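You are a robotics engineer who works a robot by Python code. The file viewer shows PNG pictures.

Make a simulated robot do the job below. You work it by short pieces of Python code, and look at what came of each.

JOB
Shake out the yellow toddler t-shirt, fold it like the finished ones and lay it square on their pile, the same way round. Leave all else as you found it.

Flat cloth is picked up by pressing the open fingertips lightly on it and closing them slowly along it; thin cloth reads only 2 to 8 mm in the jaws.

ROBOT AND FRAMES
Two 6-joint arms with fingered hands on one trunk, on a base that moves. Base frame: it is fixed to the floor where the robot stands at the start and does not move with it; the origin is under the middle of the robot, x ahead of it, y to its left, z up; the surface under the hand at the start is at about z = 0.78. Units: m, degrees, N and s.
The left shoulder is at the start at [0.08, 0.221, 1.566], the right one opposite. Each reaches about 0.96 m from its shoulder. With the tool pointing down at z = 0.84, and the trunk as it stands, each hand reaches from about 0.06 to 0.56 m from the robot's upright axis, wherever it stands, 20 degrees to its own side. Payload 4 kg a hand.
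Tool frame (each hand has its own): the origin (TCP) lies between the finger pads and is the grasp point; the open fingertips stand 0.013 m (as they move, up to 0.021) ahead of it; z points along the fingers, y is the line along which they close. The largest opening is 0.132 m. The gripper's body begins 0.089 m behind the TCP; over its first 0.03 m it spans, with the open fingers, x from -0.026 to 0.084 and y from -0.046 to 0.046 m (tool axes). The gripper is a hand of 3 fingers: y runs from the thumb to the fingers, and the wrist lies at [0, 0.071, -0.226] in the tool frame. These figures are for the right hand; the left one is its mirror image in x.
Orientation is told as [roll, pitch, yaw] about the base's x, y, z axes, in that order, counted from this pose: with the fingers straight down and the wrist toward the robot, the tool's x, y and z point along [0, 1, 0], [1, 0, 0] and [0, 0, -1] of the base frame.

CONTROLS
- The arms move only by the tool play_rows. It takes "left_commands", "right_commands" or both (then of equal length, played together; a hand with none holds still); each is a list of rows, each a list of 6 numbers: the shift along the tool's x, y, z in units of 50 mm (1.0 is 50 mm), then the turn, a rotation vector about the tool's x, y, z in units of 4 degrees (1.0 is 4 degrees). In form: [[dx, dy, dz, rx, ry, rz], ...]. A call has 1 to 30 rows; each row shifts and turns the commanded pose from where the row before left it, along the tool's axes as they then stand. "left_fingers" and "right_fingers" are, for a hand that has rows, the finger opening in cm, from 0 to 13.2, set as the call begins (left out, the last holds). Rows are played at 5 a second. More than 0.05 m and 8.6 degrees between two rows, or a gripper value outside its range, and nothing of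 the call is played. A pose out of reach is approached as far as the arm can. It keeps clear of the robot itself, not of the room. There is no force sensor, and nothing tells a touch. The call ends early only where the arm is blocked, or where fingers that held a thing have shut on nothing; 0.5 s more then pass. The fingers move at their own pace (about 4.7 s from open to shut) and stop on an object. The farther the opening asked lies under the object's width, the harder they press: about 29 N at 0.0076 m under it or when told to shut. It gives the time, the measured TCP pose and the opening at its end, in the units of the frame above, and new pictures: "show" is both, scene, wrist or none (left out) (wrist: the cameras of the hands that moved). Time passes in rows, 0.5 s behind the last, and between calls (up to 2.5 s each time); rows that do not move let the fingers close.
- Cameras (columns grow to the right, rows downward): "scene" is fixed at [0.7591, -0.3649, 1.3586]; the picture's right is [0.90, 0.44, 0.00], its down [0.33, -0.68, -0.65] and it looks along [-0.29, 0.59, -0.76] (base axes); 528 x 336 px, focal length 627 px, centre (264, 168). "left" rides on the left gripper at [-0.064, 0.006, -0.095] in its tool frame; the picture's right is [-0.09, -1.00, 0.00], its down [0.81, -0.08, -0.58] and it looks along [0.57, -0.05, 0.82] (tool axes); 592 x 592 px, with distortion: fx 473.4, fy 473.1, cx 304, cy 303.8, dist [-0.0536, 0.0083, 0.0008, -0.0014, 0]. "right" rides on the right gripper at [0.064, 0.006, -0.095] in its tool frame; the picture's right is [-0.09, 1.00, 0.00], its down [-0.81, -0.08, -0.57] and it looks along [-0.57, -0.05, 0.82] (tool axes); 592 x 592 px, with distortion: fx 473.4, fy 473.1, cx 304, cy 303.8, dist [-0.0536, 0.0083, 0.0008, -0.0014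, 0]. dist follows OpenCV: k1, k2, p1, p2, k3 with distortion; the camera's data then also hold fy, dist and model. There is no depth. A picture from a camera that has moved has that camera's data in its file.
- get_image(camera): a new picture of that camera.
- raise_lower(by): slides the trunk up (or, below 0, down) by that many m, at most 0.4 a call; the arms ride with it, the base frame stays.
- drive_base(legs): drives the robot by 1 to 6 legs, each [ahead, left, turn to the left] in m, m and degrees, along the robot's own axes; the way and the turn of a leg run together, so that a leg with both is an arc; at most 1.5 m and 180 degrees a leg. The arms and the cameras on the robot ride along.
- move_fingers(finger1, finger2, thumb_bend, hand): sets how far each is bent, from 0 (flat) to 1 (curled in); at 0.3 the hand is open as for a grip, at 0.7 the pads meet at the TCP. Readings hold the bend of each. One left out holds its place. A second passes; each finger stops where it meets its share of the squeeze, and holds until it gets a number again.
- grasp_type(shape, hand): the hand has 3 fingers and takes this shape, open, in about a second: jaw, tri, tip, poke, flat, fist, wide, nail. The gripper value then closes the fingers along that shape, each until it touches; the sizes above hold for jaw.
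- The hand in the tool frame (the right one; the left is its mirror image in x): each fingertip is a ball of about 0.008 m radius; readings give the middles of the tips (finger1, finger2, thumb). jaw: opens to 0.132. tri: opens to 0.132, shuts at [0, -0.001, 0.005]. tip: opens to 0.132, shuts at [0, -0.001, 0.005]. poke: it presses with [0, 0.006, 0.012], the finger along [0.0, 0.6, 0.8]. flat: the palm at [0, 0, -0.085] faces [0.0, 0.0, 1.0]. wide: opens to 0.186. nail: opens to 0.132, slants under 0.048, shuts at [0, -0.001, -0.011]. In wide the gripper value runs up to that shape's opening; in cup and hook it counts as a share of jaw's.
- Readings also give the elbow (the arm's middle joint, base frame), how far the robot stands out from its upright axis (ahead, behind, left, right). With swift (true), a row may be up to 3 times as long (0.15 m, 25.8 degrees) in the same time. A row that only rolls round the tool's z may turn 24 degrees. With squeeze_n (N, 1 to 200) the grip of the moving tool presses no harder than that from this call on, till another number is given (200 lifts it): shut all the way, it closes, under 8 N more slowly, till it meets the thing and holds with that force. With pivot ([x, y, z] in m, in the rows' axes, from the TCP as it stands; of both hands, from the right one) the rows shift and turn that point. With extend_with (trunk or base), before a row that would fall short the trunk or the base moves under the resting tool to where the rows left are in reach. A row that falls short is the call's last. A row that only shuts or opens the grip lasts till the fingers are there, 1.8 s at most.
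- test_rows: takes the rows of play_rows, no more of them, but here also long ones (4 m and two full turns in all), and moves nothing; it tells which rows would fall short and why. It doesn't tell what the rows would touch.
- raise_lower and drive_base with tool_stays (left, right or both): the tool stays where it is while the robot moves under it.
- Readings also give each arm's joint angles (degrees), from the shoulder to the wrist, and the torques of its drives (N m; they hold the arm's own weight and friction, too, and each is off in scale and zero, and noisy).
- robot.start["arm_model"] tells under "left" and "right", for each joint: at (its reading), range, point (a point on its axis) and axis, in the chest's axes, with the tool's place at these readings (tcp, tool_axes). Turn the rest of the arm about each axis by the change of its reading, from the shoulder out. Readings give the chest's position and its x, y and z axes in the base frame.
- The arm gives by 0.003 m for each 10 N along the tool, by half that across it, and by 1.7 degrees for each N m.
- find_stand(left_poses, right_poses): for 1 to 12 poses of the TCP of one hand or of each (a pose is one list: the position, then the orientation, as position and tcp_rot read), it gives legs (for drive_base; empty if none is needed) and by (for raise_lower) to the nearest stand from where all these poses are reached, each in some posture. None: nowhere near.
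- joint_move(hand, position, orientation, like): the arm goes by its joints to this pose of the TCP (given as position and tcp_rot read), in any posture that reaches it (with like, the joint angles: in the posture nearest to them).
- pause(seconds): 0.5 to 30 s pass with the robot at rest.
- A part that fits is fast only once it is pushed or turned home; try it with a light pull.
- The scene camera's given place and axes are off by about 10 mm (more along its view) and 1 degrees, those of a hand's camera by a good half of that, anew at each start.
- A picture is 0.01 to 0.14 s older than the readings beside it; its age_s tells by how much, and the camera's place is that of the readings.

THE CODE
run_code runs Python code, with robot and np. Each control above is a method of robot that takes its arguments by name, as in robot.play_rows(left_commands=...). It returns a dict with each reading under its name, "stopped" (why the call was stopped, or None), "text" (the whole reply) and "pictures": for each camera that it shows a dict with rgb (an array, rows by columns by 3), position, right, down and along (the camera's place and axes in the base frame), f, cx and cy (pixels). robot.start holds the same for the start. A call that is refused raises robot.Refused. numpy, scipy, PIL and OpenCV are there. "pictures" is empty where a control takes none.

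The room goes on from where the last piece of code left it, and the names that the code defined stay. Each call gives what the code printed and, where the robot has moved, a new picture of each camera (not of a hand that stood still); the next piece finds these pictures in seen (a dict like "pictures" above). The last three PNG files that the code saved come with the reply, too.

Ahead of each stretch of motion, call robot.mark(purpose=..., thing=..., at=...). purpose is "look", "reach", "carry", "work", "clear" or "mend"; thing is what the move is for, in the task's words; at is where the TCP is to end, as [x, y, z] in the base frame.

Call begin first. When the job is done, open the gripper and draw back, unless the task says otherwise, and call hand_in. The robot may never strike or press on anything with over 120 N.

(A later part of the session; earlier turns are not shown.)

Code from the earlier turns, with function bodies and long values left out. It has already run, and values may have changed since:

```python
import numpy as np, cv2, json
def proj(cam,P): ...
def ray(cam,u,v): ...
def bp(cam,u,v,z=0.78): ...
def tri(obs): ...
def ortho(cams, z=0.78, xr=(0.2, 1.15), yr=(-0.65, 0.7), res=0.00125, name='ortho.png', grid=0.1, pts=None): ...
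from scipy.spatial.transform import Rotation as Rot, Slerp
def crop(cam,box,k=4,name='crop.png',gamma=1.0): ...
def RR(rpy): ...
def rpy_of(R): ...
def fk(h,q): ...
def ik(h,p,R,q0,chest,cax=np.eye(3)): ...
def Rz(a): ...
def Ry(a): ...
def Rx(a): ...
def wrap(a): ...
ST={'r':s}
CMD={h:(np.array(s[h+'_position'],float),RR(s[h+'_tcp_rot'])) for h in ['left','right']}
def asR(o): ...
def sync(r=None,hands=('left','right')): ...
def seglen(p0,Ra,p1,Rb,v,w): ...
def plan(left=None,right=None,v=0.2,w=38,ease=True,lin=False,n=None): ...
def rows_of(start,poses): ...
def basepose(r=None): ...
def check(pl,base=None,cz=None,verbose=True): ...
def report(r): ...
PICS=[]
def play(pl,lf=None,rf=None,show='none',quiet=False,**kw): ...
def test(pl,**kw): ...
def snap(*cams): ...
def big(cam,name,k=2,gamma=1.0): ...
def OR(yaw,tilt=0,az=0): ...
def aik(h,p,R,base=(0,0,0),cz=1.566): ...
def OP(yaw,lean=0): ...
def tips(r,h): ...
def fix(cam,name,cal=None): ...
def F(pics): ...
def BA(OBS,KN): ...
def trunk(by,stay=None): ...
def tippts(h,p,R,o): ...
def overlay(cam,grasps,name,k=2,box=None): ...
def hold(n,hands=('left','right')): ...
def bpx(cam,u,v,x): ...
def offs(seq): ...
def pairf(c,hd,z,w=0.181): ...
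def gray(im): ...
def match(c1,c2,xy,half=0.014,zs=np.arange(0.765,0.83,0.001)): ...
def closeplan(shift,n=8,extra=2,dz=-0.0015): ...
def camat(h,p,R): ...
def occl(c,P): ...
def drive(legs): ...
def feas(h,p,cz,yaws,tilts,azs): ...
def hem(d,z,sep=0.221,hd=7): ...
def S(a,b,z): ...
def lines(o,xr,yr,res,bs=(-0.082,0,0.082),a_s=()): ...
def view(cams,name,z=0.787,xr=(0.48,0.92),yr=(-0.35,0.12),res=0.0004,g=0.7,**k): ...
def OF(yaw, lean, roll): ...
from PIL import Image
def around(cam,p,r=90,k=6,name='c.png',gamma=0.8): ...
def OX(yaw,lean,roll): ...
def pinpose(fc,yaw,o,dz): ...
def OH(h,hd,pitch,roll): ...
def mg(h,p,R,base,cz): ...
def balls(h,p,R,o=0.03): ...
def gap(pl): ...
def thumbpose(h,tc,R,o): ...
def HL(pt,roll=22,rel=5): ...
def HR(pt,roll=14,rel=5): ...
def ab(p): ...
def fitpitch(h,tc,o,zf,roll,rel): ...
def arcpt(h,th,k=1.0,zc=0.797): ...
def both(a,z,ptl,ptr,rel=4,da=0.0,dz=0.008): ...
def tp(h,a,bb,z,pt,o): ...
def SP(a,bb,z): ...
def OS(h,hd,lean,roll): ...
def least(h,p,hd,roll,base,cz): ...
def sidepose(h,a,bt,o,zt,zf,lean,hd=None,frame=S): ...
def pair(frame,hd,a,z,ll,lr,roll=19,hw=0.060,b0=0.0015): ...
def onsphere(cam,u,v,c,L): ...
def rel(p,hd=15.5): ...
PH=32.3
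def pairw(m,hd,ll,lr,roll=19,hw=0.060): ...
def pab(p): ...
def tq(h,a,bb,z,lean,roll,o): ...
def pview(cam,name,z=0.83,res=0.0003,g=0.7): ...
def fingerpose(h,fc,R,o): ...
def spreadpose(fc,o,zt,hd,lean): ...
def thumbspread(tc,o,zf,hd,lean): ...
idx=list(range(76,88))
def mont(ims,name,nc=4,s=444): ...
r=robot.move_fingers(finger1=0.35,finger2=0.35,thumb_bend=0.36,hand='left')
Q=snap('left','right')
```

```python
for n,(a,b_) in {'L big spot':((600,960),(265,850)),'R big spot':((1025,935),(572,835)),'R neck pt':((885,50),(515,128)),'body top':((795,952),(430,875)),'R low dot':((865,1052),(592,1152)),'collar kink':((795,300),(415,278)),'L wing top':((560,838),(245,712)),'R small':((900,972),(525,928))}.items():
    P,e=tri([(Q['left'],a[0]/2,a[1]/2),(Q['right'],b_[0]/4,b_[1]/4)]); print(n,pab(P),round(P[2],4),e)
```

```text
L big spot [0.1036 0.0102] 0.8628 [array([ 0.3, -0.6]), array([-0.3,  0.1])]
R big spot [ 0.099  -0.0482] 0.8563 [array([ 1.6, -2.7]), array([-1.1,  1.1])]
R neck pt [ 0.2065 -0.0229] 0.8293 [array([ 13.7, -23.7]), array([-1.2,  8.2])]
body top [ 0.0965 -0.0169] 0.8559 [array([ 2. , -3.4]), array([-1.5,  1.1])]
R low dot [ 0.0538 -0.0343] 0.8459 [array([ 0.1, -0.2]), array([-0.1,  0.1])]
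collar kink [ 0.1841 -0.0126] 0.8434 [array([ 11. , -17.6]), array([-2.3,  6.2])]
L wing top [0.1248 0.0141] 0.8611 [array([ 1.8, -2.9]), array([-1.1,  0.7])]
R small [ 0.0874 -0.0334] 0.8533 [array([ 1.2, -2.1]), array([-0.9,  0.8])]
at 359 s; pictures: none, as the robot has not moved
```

```python
p0,R0=CMD['left']
R1=OS('left',PH,1,0)
pl=plan(left=[(p0+[0,0,0.025],R0),(SP(0.165,0.002,0.895),R1)],v=0.07)
print(check(pl),gap(pl).min())
robot.mark(purpose='mend',thing='yellow toddler t-shirt',at=[float(x) for x in SP(0.165,0.002,0.895)])
r=play(pl)
print(r['left_bend'])
Q=snap('left','right')
pview(Q['left'],'pl.png',0.845)
Image.fromarray((255*(Q['left']['rgb']/255.)**0.75).astype(np.uint8)).resize((1184,1184),Image.BICUBIC).save('l.png')
crop(Q['right'],(0,0,296,396),4,'r.png',0.7)
```

```text
left 19 rows; min margin -5.5 at 10 [  -2.   31.    0.   89.   -4.  -79. -177.] end [  -7.   40.    0.   74.  -37.  -94. -125.]
-5.495762450978049 0.112
t 361.7 stopped None base [0.1586, 0.0584, -0.2] cz 1.2825
  left [0.8517, 0.2721, 0.8874] [-2.0, 0.6, 172.0] open 0.1163 err mm [-14.8  -2.6  -7.6] q [-0.5, 29.9, 0.0, 90.1, 3.3, -79.3, 172.4]
  right [0.8859, 0.0493, 0.9494] [27.7, 26.1, -57.5] open 0.0908 err mm [ 0.2  1.5 -0.6] q [-2.6, 46.1, 0.0, 58.7, 73.1, -102.0, 75.3]
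[0.35, 0.35, 0.35]
at 362 s; pictures: scene, left, pl.png, l.png, r.png
```

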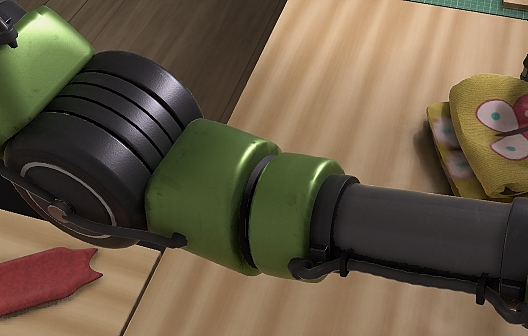

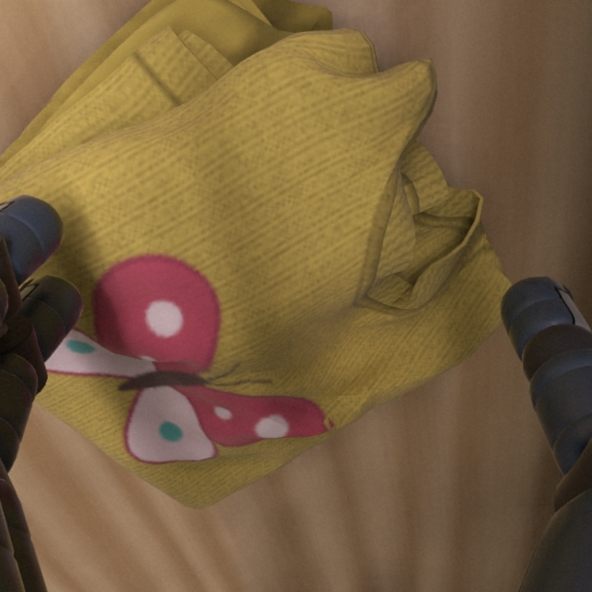

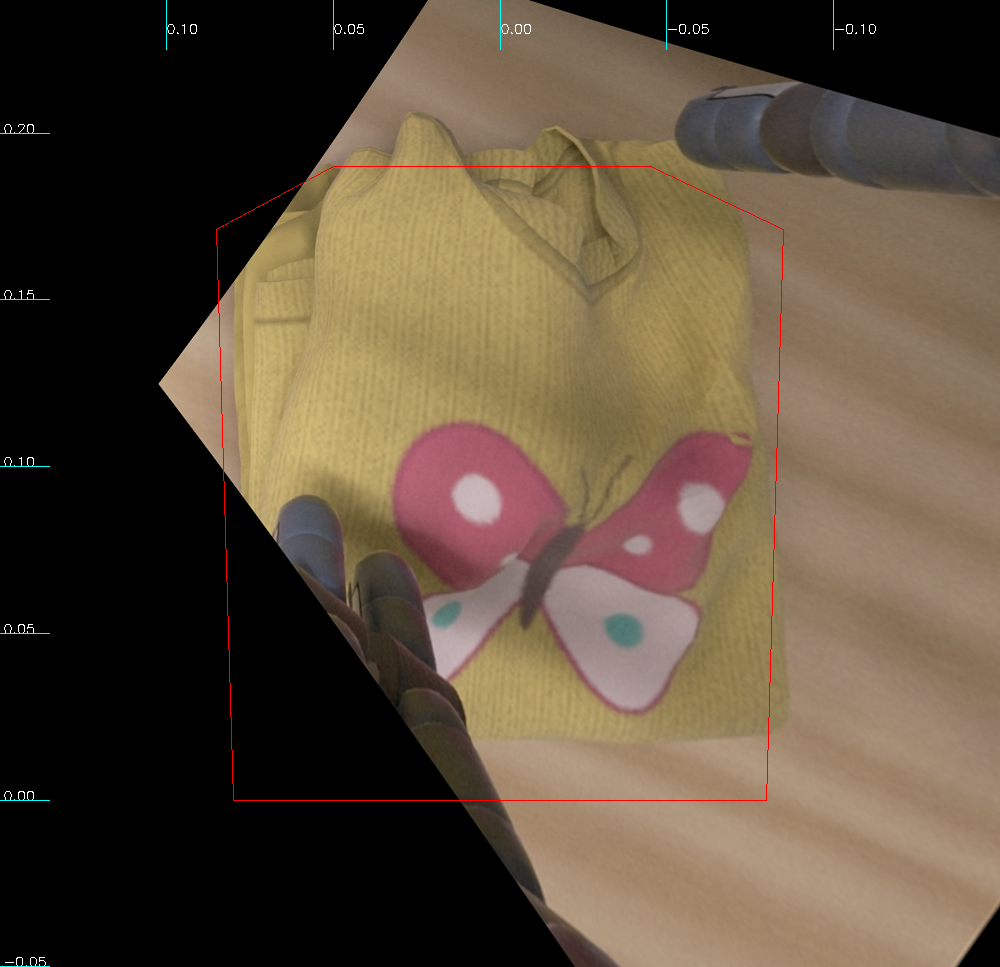

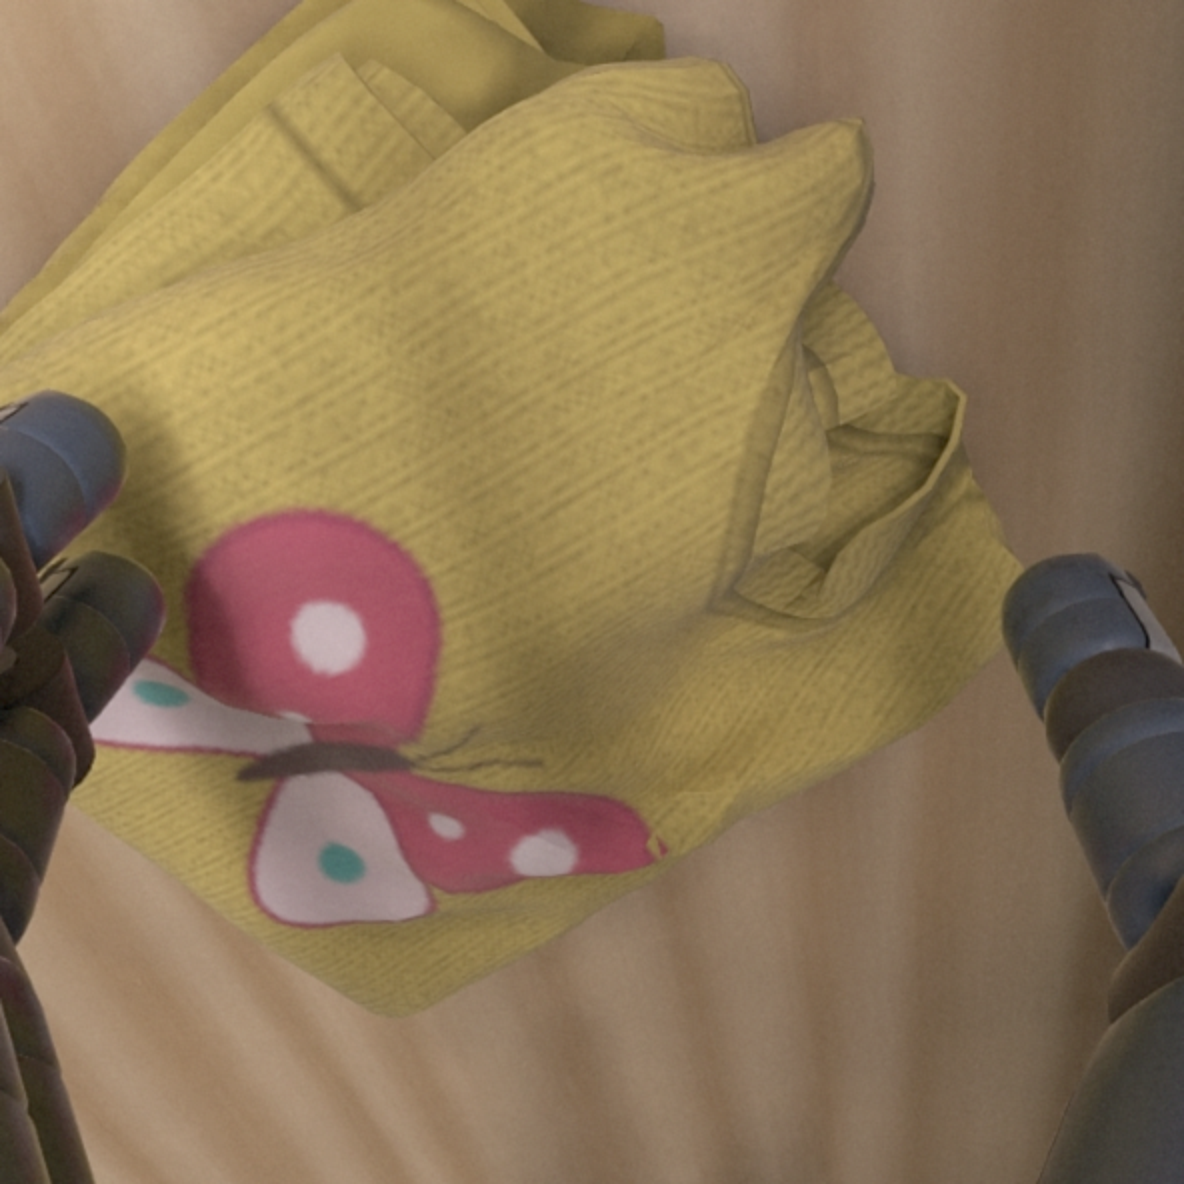

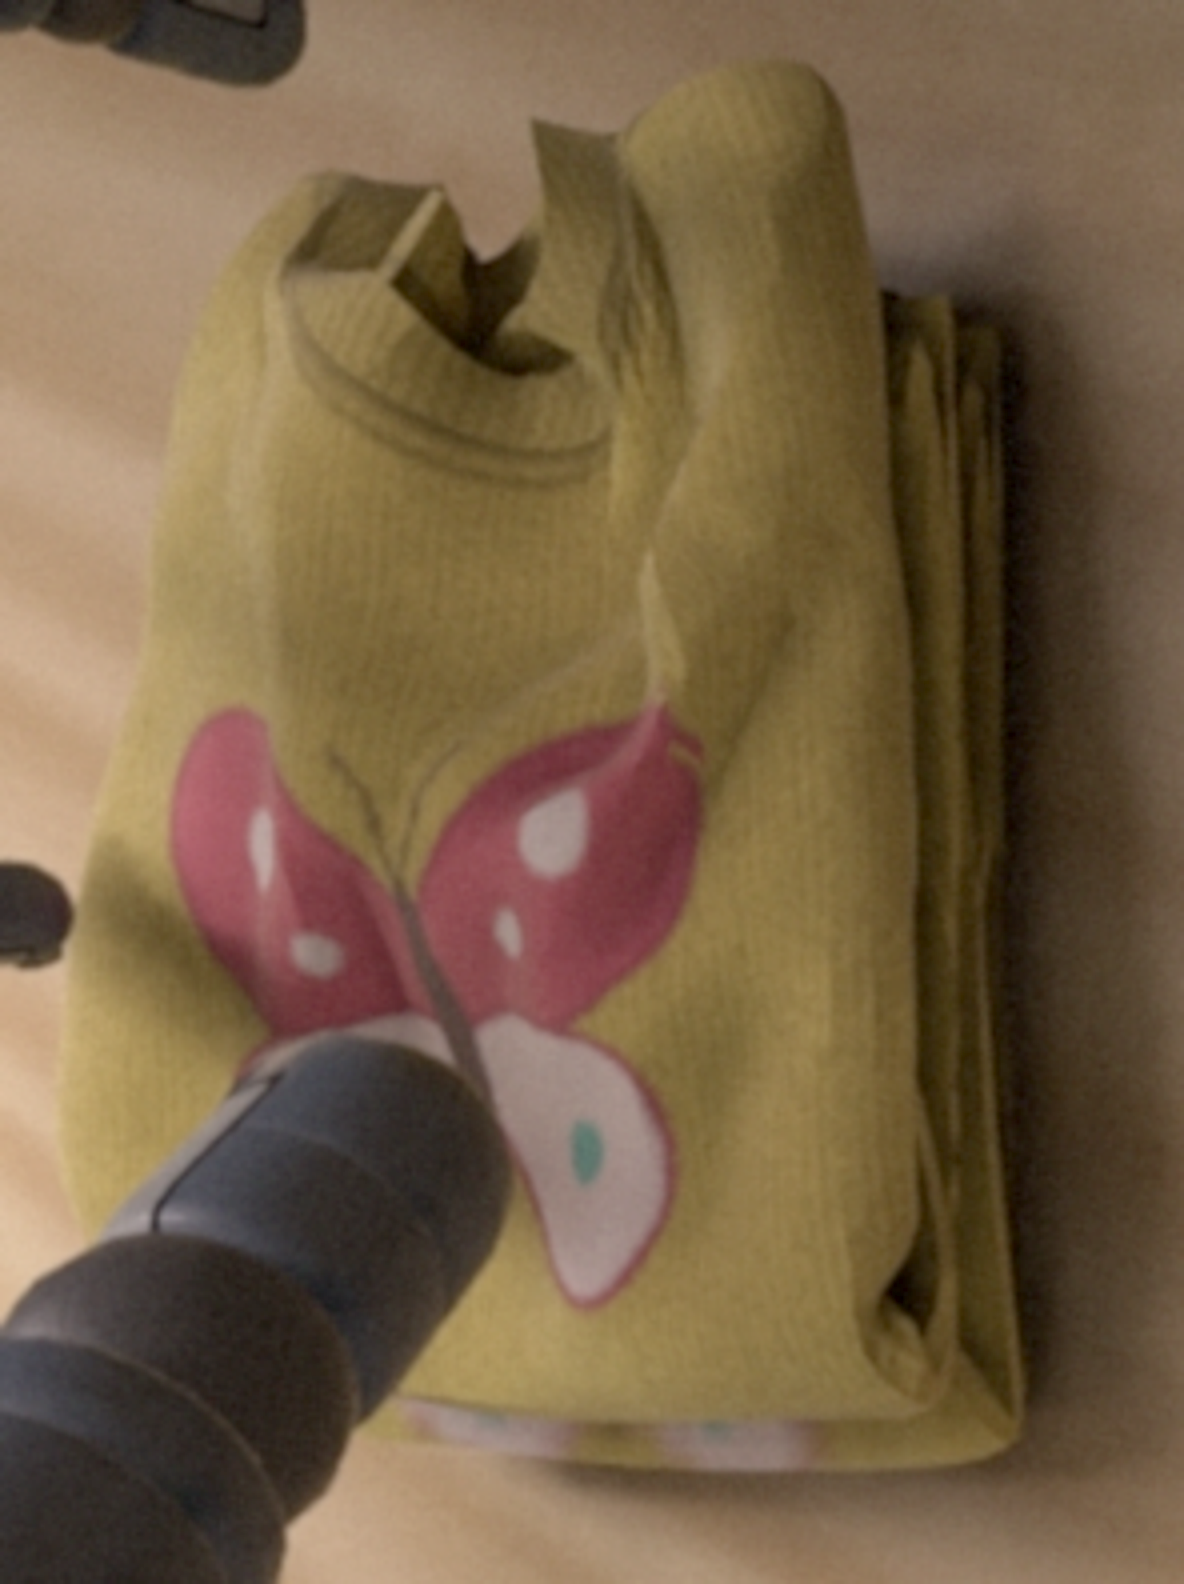

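```python
print(R0)
import types
used=set()
for k,v in list(globals().items()):
    if isinstance(v,types.FunctionType):
        def names(c):
            s=set(c.co_names)
            for x in c.co_consts:
                if isinstance(x,types.CodeType): s|=names(x)
            return s
        used|={n for n in names(v.__code__) if n in globals() and not isinstance(globals()[n],(types.FunctionType,types.ModuleType))}
print(sorted(used))
print(r['text'][:600])
```

```text
[[-8.95940315e-01 -4.43071191e-01  3.12869252e-02]
 [-4.42801284e-01  8.96486430e-01  1.54629616e-02]
 [-3.48994967e-02 -5.20417043e-18 -9.99390827e-01]]
['AM', 'AX', 'CAL', 'CMD', 'G0', 'IDX', 'L1', 'L2', 'PF', 'PH', 'PICS', 'PchipInterpolator', 'R0', 'RZ0', 'Rot', 'ST', 'Slerp', 'WT', 'aF', 'robot', 'save', 'x']
t: 361.7
left_position: [0.8517, 0.2721, 0.8874]
left_tcp_rot: [-2.0, 0.6, 172.0]
left_opening: 0.1163
left_shape: fingers
left_bend: [0.35, 0.35, 0.35]
left_fingertips: [[-0.0124, 0.0656, 0.0058], [0.0122, 0.065, 0.0063], [-0.0005, -0.0652, 0.0046]]
left_joint angles: [-0.5, 29.9, 0.0, 90.1, 3.3, -79.3, 172.4]
left_joint torques: [-1.52, 24.12, 0.8, 7.69, -0.17, 0.46, -0.09]
left_elbow: [0.459, 0.277, 0.977]
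left hand out of reach, approached as far as the arm can: row 11 (row 11: joint 6 at its end (1 is at the shoulder); short by 0.002 m and 7.0 degrees)
right_position: [0.8859, 0.0493, 0.9
at 362 s; pictures: none, as the robot has not moved
```

```python
R0=np.array([[0.,1,0],[1,0,0],[0,0,-1]])
sync(r,('left',))
print(Rot.from_matrix(OS('left',PH,1,0)@R0.T).as_euler('xyz',degrees=True), Rot.from_matrix(CMD['right'][1]@R0.T).as_euler('xyz',degrees=True), Rot.from_matrix(CMD['left'][1]@R0.T).as_euler('xyz',degrees=True))
def go(pl,**kw):
    c=check(pl); g=gap(pl).min(); print('margin',round(c,1),'gap',g)
    assert c>1.5 and g>0.006
    r=play(pl,**kw)
    for h in pl: print(h,r[h+'_bend'],[(tuple(map(float,pab(t))),round(float(t[2]),4)) for t in tips(r,h)])
    if 'out of reach' in r['text']: print('SHORT!'); sync(r,tuple(pl))
    return r
for n,(a,b_) in {'L big spot':((328,638),(262,850)),'R big spot':((543,853),(553,832)),'R neck pt':((960,390),(533,120)),'body top':((410,762),(400,880)),'R low dot':((341,862),(587,1152)),'R small':((446,826),(508,930)),'L ant':((477,729),(332,757)),'R ant':((542,763),(460,745)),'V':((712,605),(600,462)),'Lneck':((862,120),(325,172)),'Rwing tip':((665,852),(700,765))}.items():
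    P,e=tri([(Q['left'],a[0]/2,a[1]/2),(Q['right'],b_[0]/4,b_[1]/4)]); print(n,pab(P),round(P[2],4),e)
```

```text
[-1.00000000e+00  1.27222187e-14  1.22300000e+02] [ 28.   26.  -57.7] [ -2.    0.6 172. ]
L big spot [0.103  0.0128] 0.8619 [array([ 3.2, -1.2]), array([-0.9,  1.5])]
R big spot [ 0.099  -0.0479] 0.859 [array([ 2.6, -1. ]), array([-0.8,  1.8])]
R neck pt [ 0.2079 -0.0268] 0.8273 [array([11.5, -1.9]), array([0.6, 7. ])]
body top [ 0.0952 -0.0154] 0.8599 [array([ 4.1, -1.7]), array([-1.2,  2.3])]
R low dot [ 0.0539 -0.0352] 0.8474 [array([ 0.2, -0.1]), array([-0.1,  0.1])]
R small [ 0.0867 -0.0335] 0.8564 [array([ 2.4, -1. ]), array([-0.8,  1.5])]
L ant [ 0.1133 -0.0125] 0.8664 [array([ 3.9, -1.4]), array([-1. ,  2.1])]
R ant [ 0.1128 -0.0301] 0.8584 [array([ 4.2, -1.5]), array([-1. ,  2.6])]
V [ 0.1518 -0.0367] 0.8326 [array([14.1, -3. ]), array([-1.6,  9.3])]
Lneck [0.2134 0.0217] 0.8279 [array([13.3, -3.5]), array([0.5, 6.6])]
Rwing tip [ 0.1092 -0.0696] 0.8497 [array([-5.7,  1.8]), array([ 1.2, -4.3])]
at 362 s; pictures: none, as the robot has not moved
```

```python
o=0.054
Rs=OS('left',PH+2,-3,-1.5)
ps,_=thumbpose('left',SP(0.160,-0.055,0.8360),Rs,o)
print(pab(ps),ps[2],[(pab(t),round(t[2],4)) for t in tippts('left',ps,Rs,o)])
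pa=ps+[0,0,0.045]
pl=plan(left=[(pa,Rs),(ps,Rs)],v=[0.1,0.04])
print(check(pl),gap(pl).min(),len(pl['left']))
print([ (round(p[2],3),round(Rot.from_matrix(R@R0.T).as_euler('xyz',degrees=True)[2])) for p,R in pl['left']])
```

```text
[ 0.159  -0.0191] 0.8409355194565008 [(array([0.1455, 0.0155]), np.float64(0.8375)), (array([0.1694, 0.0164]), np.float64(0.8362)), (array([ 0.1599, -0.054 ]), np.float64(0.8355))]
left 13 rows; min margin 3.1 at 0 [  0.  31.   0.  88.   6. -79. 169.] end [  3.  39.   0.  66.  34. -86. 126.]
3.1487222399372286 0.126 13
[(np.float64(0.887), 168), (np.float64(0.887), 161), (np.float64(0.887), 153), (np.float64(0.887), 146), (np.float64(0.887), 138), (np.float64(0.886), 131), (np.float64(0.886), 124), (np.float64(0.883), 124), (np.float64(0.877), 124), (np.float64(0.868), 124), (np.float64(0.858), 124), (np.float64(0.847), 124), (np.float64(0.841), 124)]
at 362 s; pictures: none, as the robot has not moved
```

```python
pa=ps+[0,0,0.050]
pl=plan(left=[(pa,Rs),(ps,Rs)],v=[0.1,0.035],w=26)
print(len(pl['left']))
robot.mark(purpose='mend',thing='yellow toddler t-shirt',at=[float(v_) for v_ in ps])
r=go(pl,lf=5.4)
def look(z=0.84):
    global Q
    Q=snap('left','right')
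    pview(Q['left'],'pl.png',z)
    Image.fromarray((255*(Q['left']['rgb']/255.)**0.75).astype(np.uint8)).resize((888,888),Image.BICUBIC).save('l.png')
    crop(Q['right'],(0,0,296,396),3,'r.png',0.7)
look()
```

```text
18
left 18 rows; min margin 2.0 at 0 [ -0.  31.   0.  89.   5. -79. 170.] end [  3.  39.   0.  66.  34. -86. 126.]
margin 2.0 gap 0.126
t 365.8 stopped None base [0.1586, 0.0584, -0.2] cz 1.2825
  left [0.873, 0.2543, 0.8415] [2.8, -1.8, 124.6] open 0.0536 err mm [0.3 0.7 0.6] q [3.3, 38.8, 0.0, 67.1, 33.3, -86.2, 126.0]
  right [0.8858, 0.0492, 0.9494] [27.7, 26.1, -57.5] open 0.0908 err mm [ 0.1  1.4 -0.6] q [-2.6, 46.1, 0.0, 58.7, 73.1, -102.0, 75.3]
left [0.54, 0.54, 0.54] [((0.1704, 0.0169), 0.8369), ((0.1458, 0.0157), 0.8379), ((0.1607, -0.0537), 0.8369)]
at 366 s; pictures: scene, left, pl.png, l.png, r.png
```

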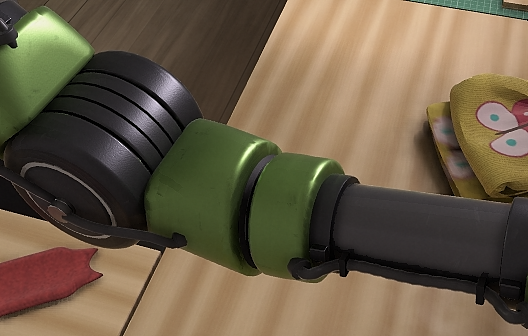

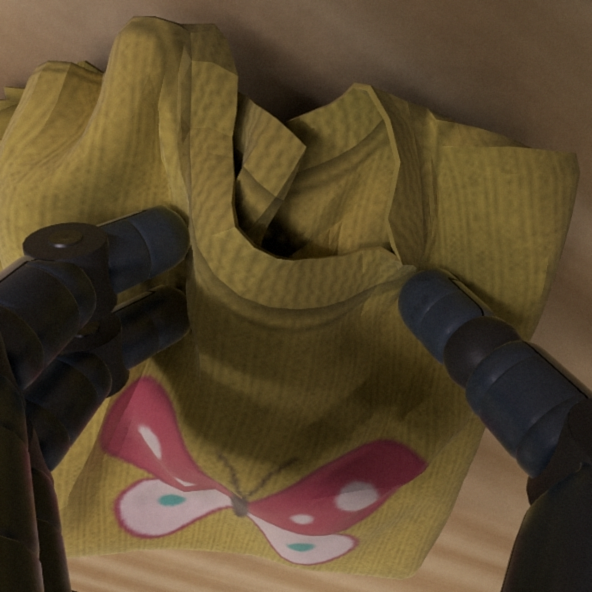

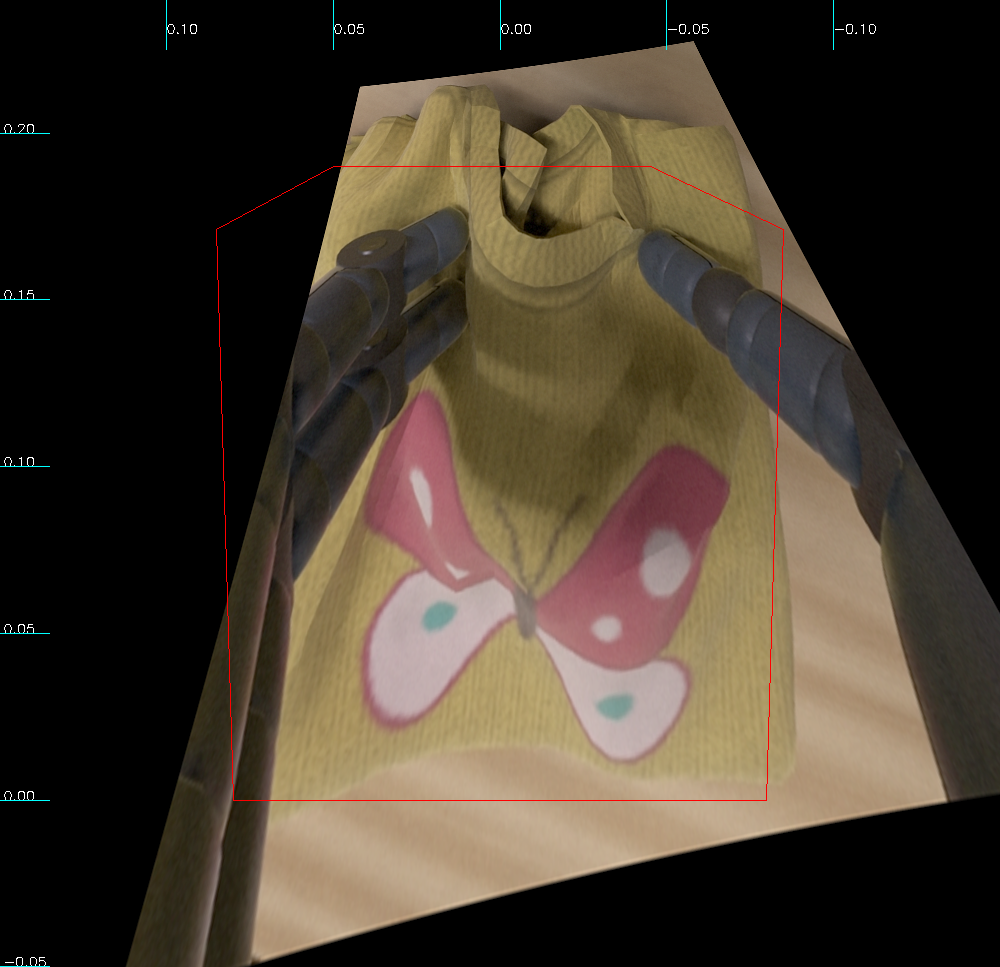

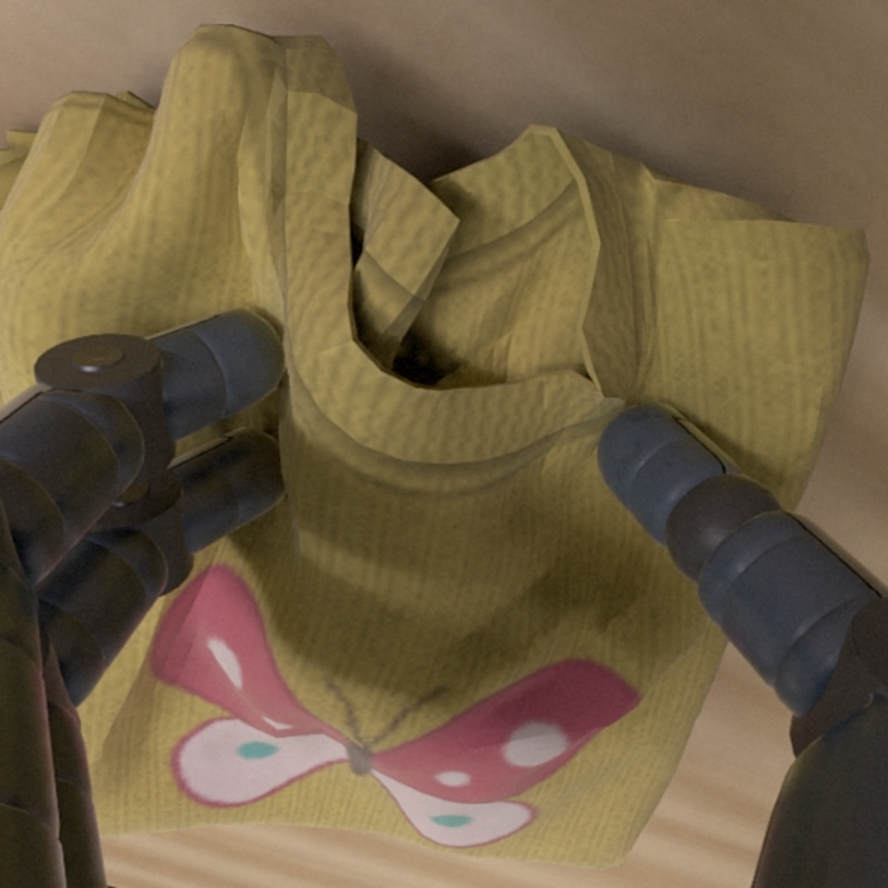

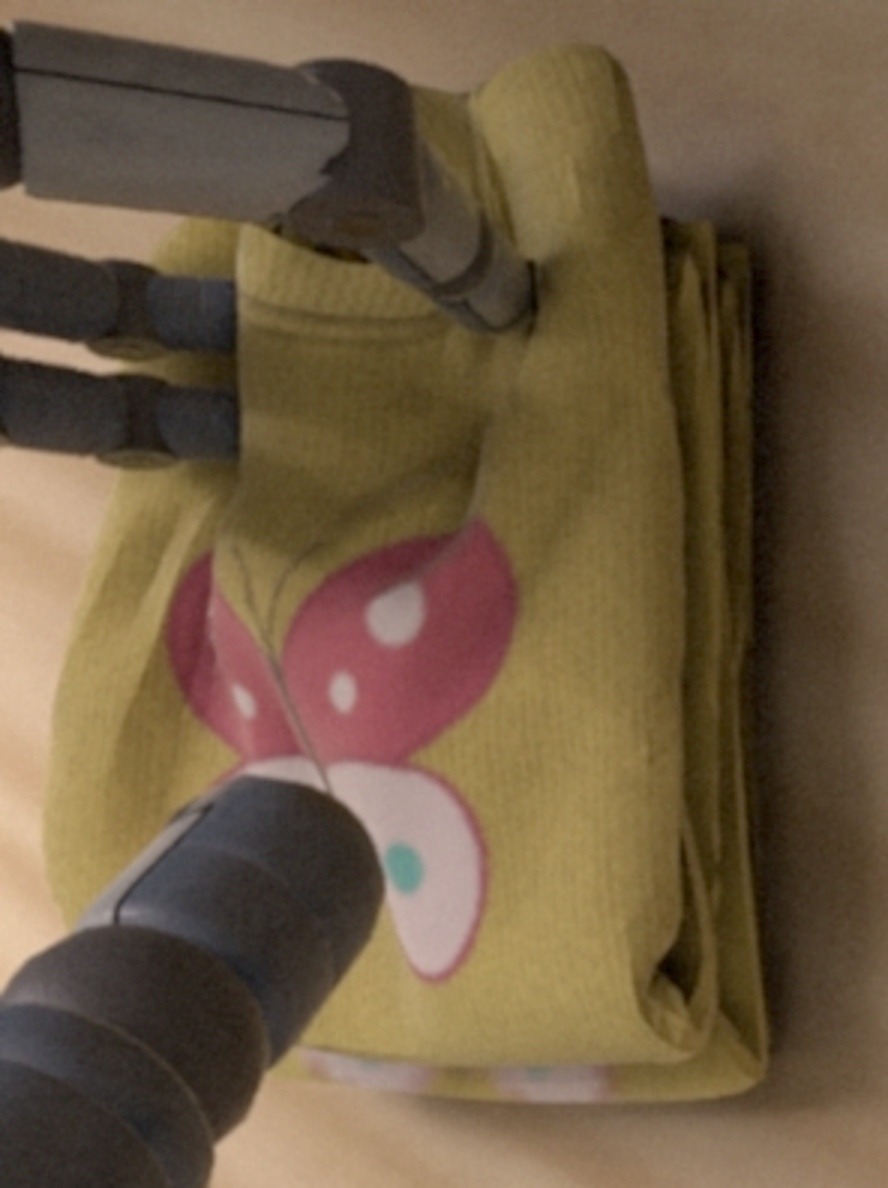

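```python
pc,Rc=CMD['left']
robot.mark(purpose='work',thing='yellow toddler t-shirt',at=[float(v_) for v_ in pc-[0,0,0.0018]])
r=go({'left':[(pc-[0,0,0.0018],Rc)]})
r=robot.move_fingers(finger1=0.32,finger2=0.32,hand='left')
report(r); print(r['left_bend'],[ (pab(t),round(t[2],4)) for t in tips(r,'left')])
look()
```

```text
left 1 rows; min margin 29.3 at 0 [  3.  39.   0.  66.  34. -86. 125.] end [  3.  39.   0.  66.  34. -86. 125.]
margin 29.3 gap 0.128
t 366.3 stopped None base [0.1586, 0.0584, -0.2] cz 1.2825
  left [0.8731, 0.2541, 0.8404] [2.8, -1.8, 124.6] open 0.0539 err mm [0.4 0.5 1.3] q [3.3, 38.8, 0.0, 67.0, 33.3, -86.0, 126.0]
  right [0.8858, 0.0492, 0.9494] [27.7, 26.1, -57.5] open 0.0908 err mm [ 0.1  1.4 -0.6] q [-2.6, 46.1, 0.0, 58.7, 73.1, -102.0, 75.3]
left [0.54, 0.54, 0.54] [((0.1703, 0.0167), 0.8358), ((0.1458, 0.0155), 0.8368), ((0.1606, -0.0539), 0.8358)]
t 367.7 stopped None base [0.1587, 0.0584, -0.2] cz 1.2825
  left [0.873, 0.2546, 0.8401] [2.8, -1.8, 124.6] open 0.0902 err mm [0.3 1.  1. ] q [3.3, 38.7, 0.0, 67.0, 33.2, -86.0, 125.9]
  right [0.8859, 0.0491, 0.9494] [27.7, 26.1, -57.5] open 0.0908 err mm [ 0.2  1.3 -0.6] q [-2.6, 46.1, 0.0, 58.7, 73.1, -102.0, 75.3]
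[0.33, 0.36, 0.54] [(array([0.1695, 0.0511]), np.float64(0.8372)), (array([0.1447, 0.0465]), np.float64(0.8371)), (array([ 0.1609, -0.0536]), np.float64(0.8348))]
at 368 s; pictures: scene, left, pl.png, l.png, r.png
```

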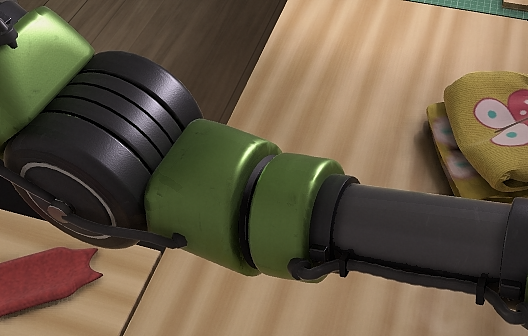

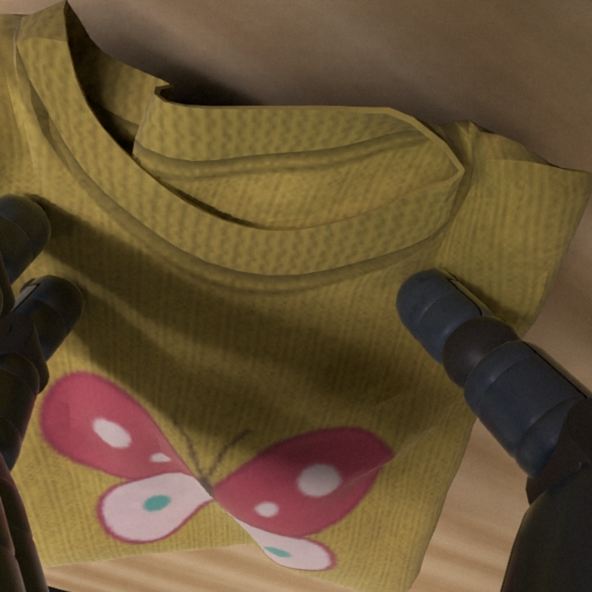

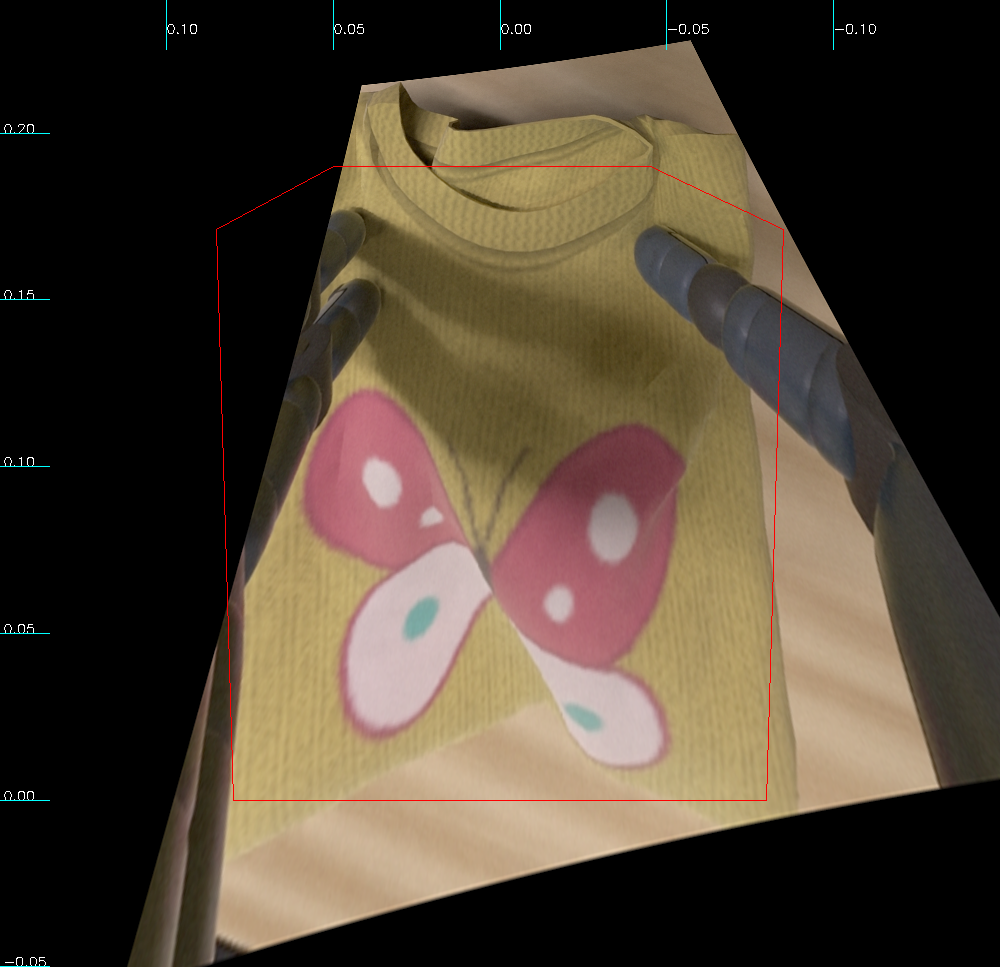

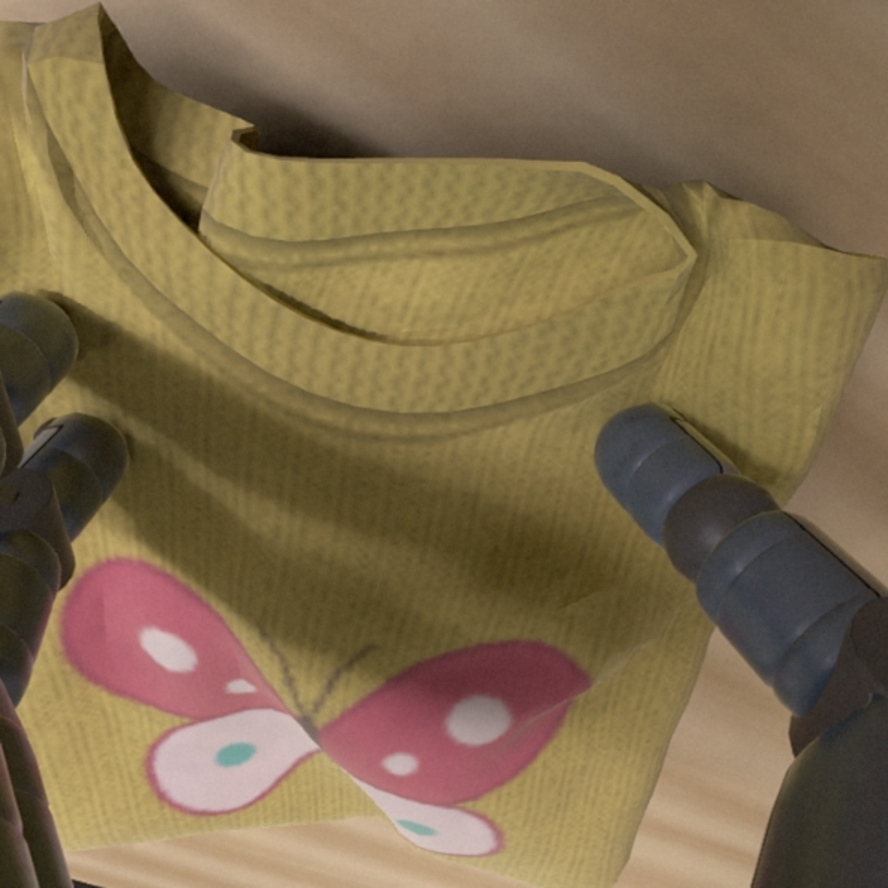

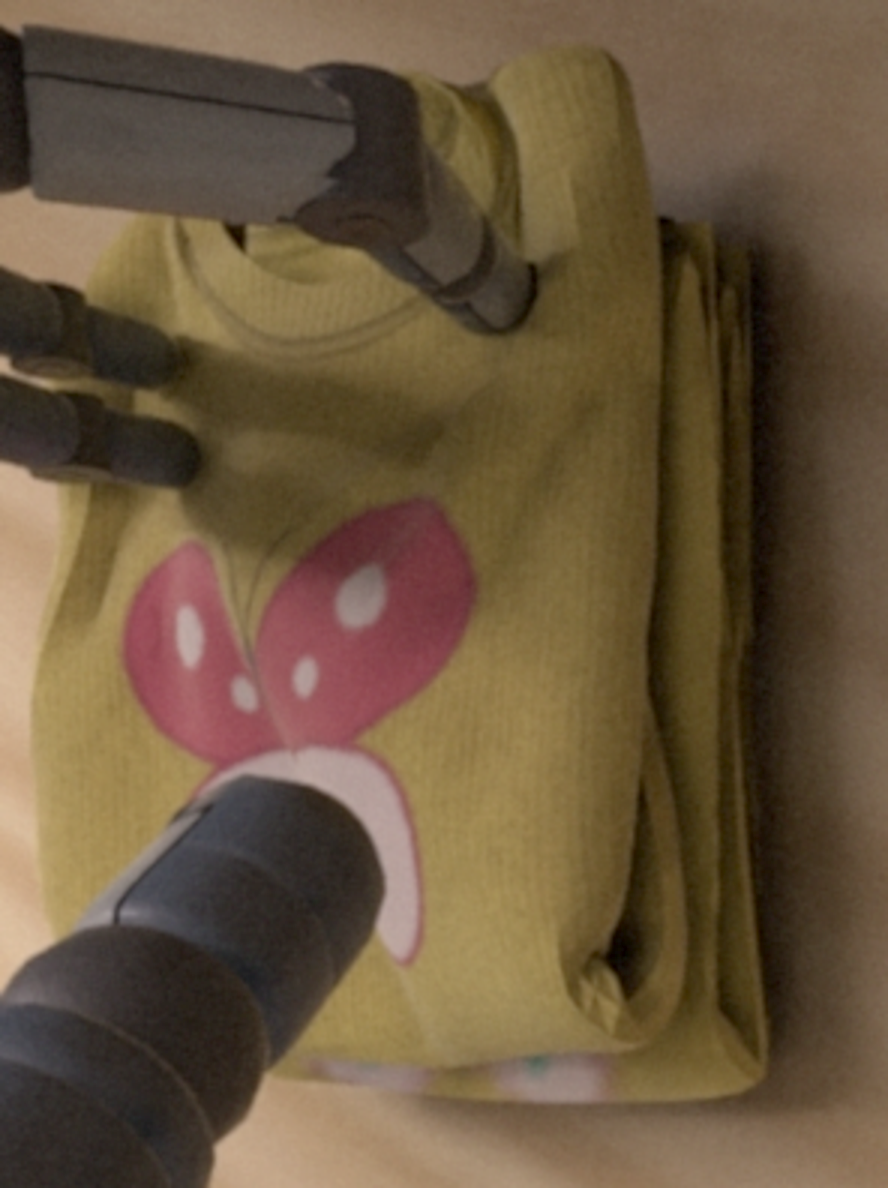

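```python
Q=snap()
Image.fromarray((255*(Q['left']['rgb']/255.)**0.75).astype(np.uint8)).resize((1184,1184),Image.BICUBIC).save('l.png')
crop(Q['right'],(0,0,296,396),4,'r.png',0.7)
crop(Q['scene'],(400,50,528,210),7,'s.png',0.8)
```

```text
at 368 s; pictures: l.png, r.png, s.png
```

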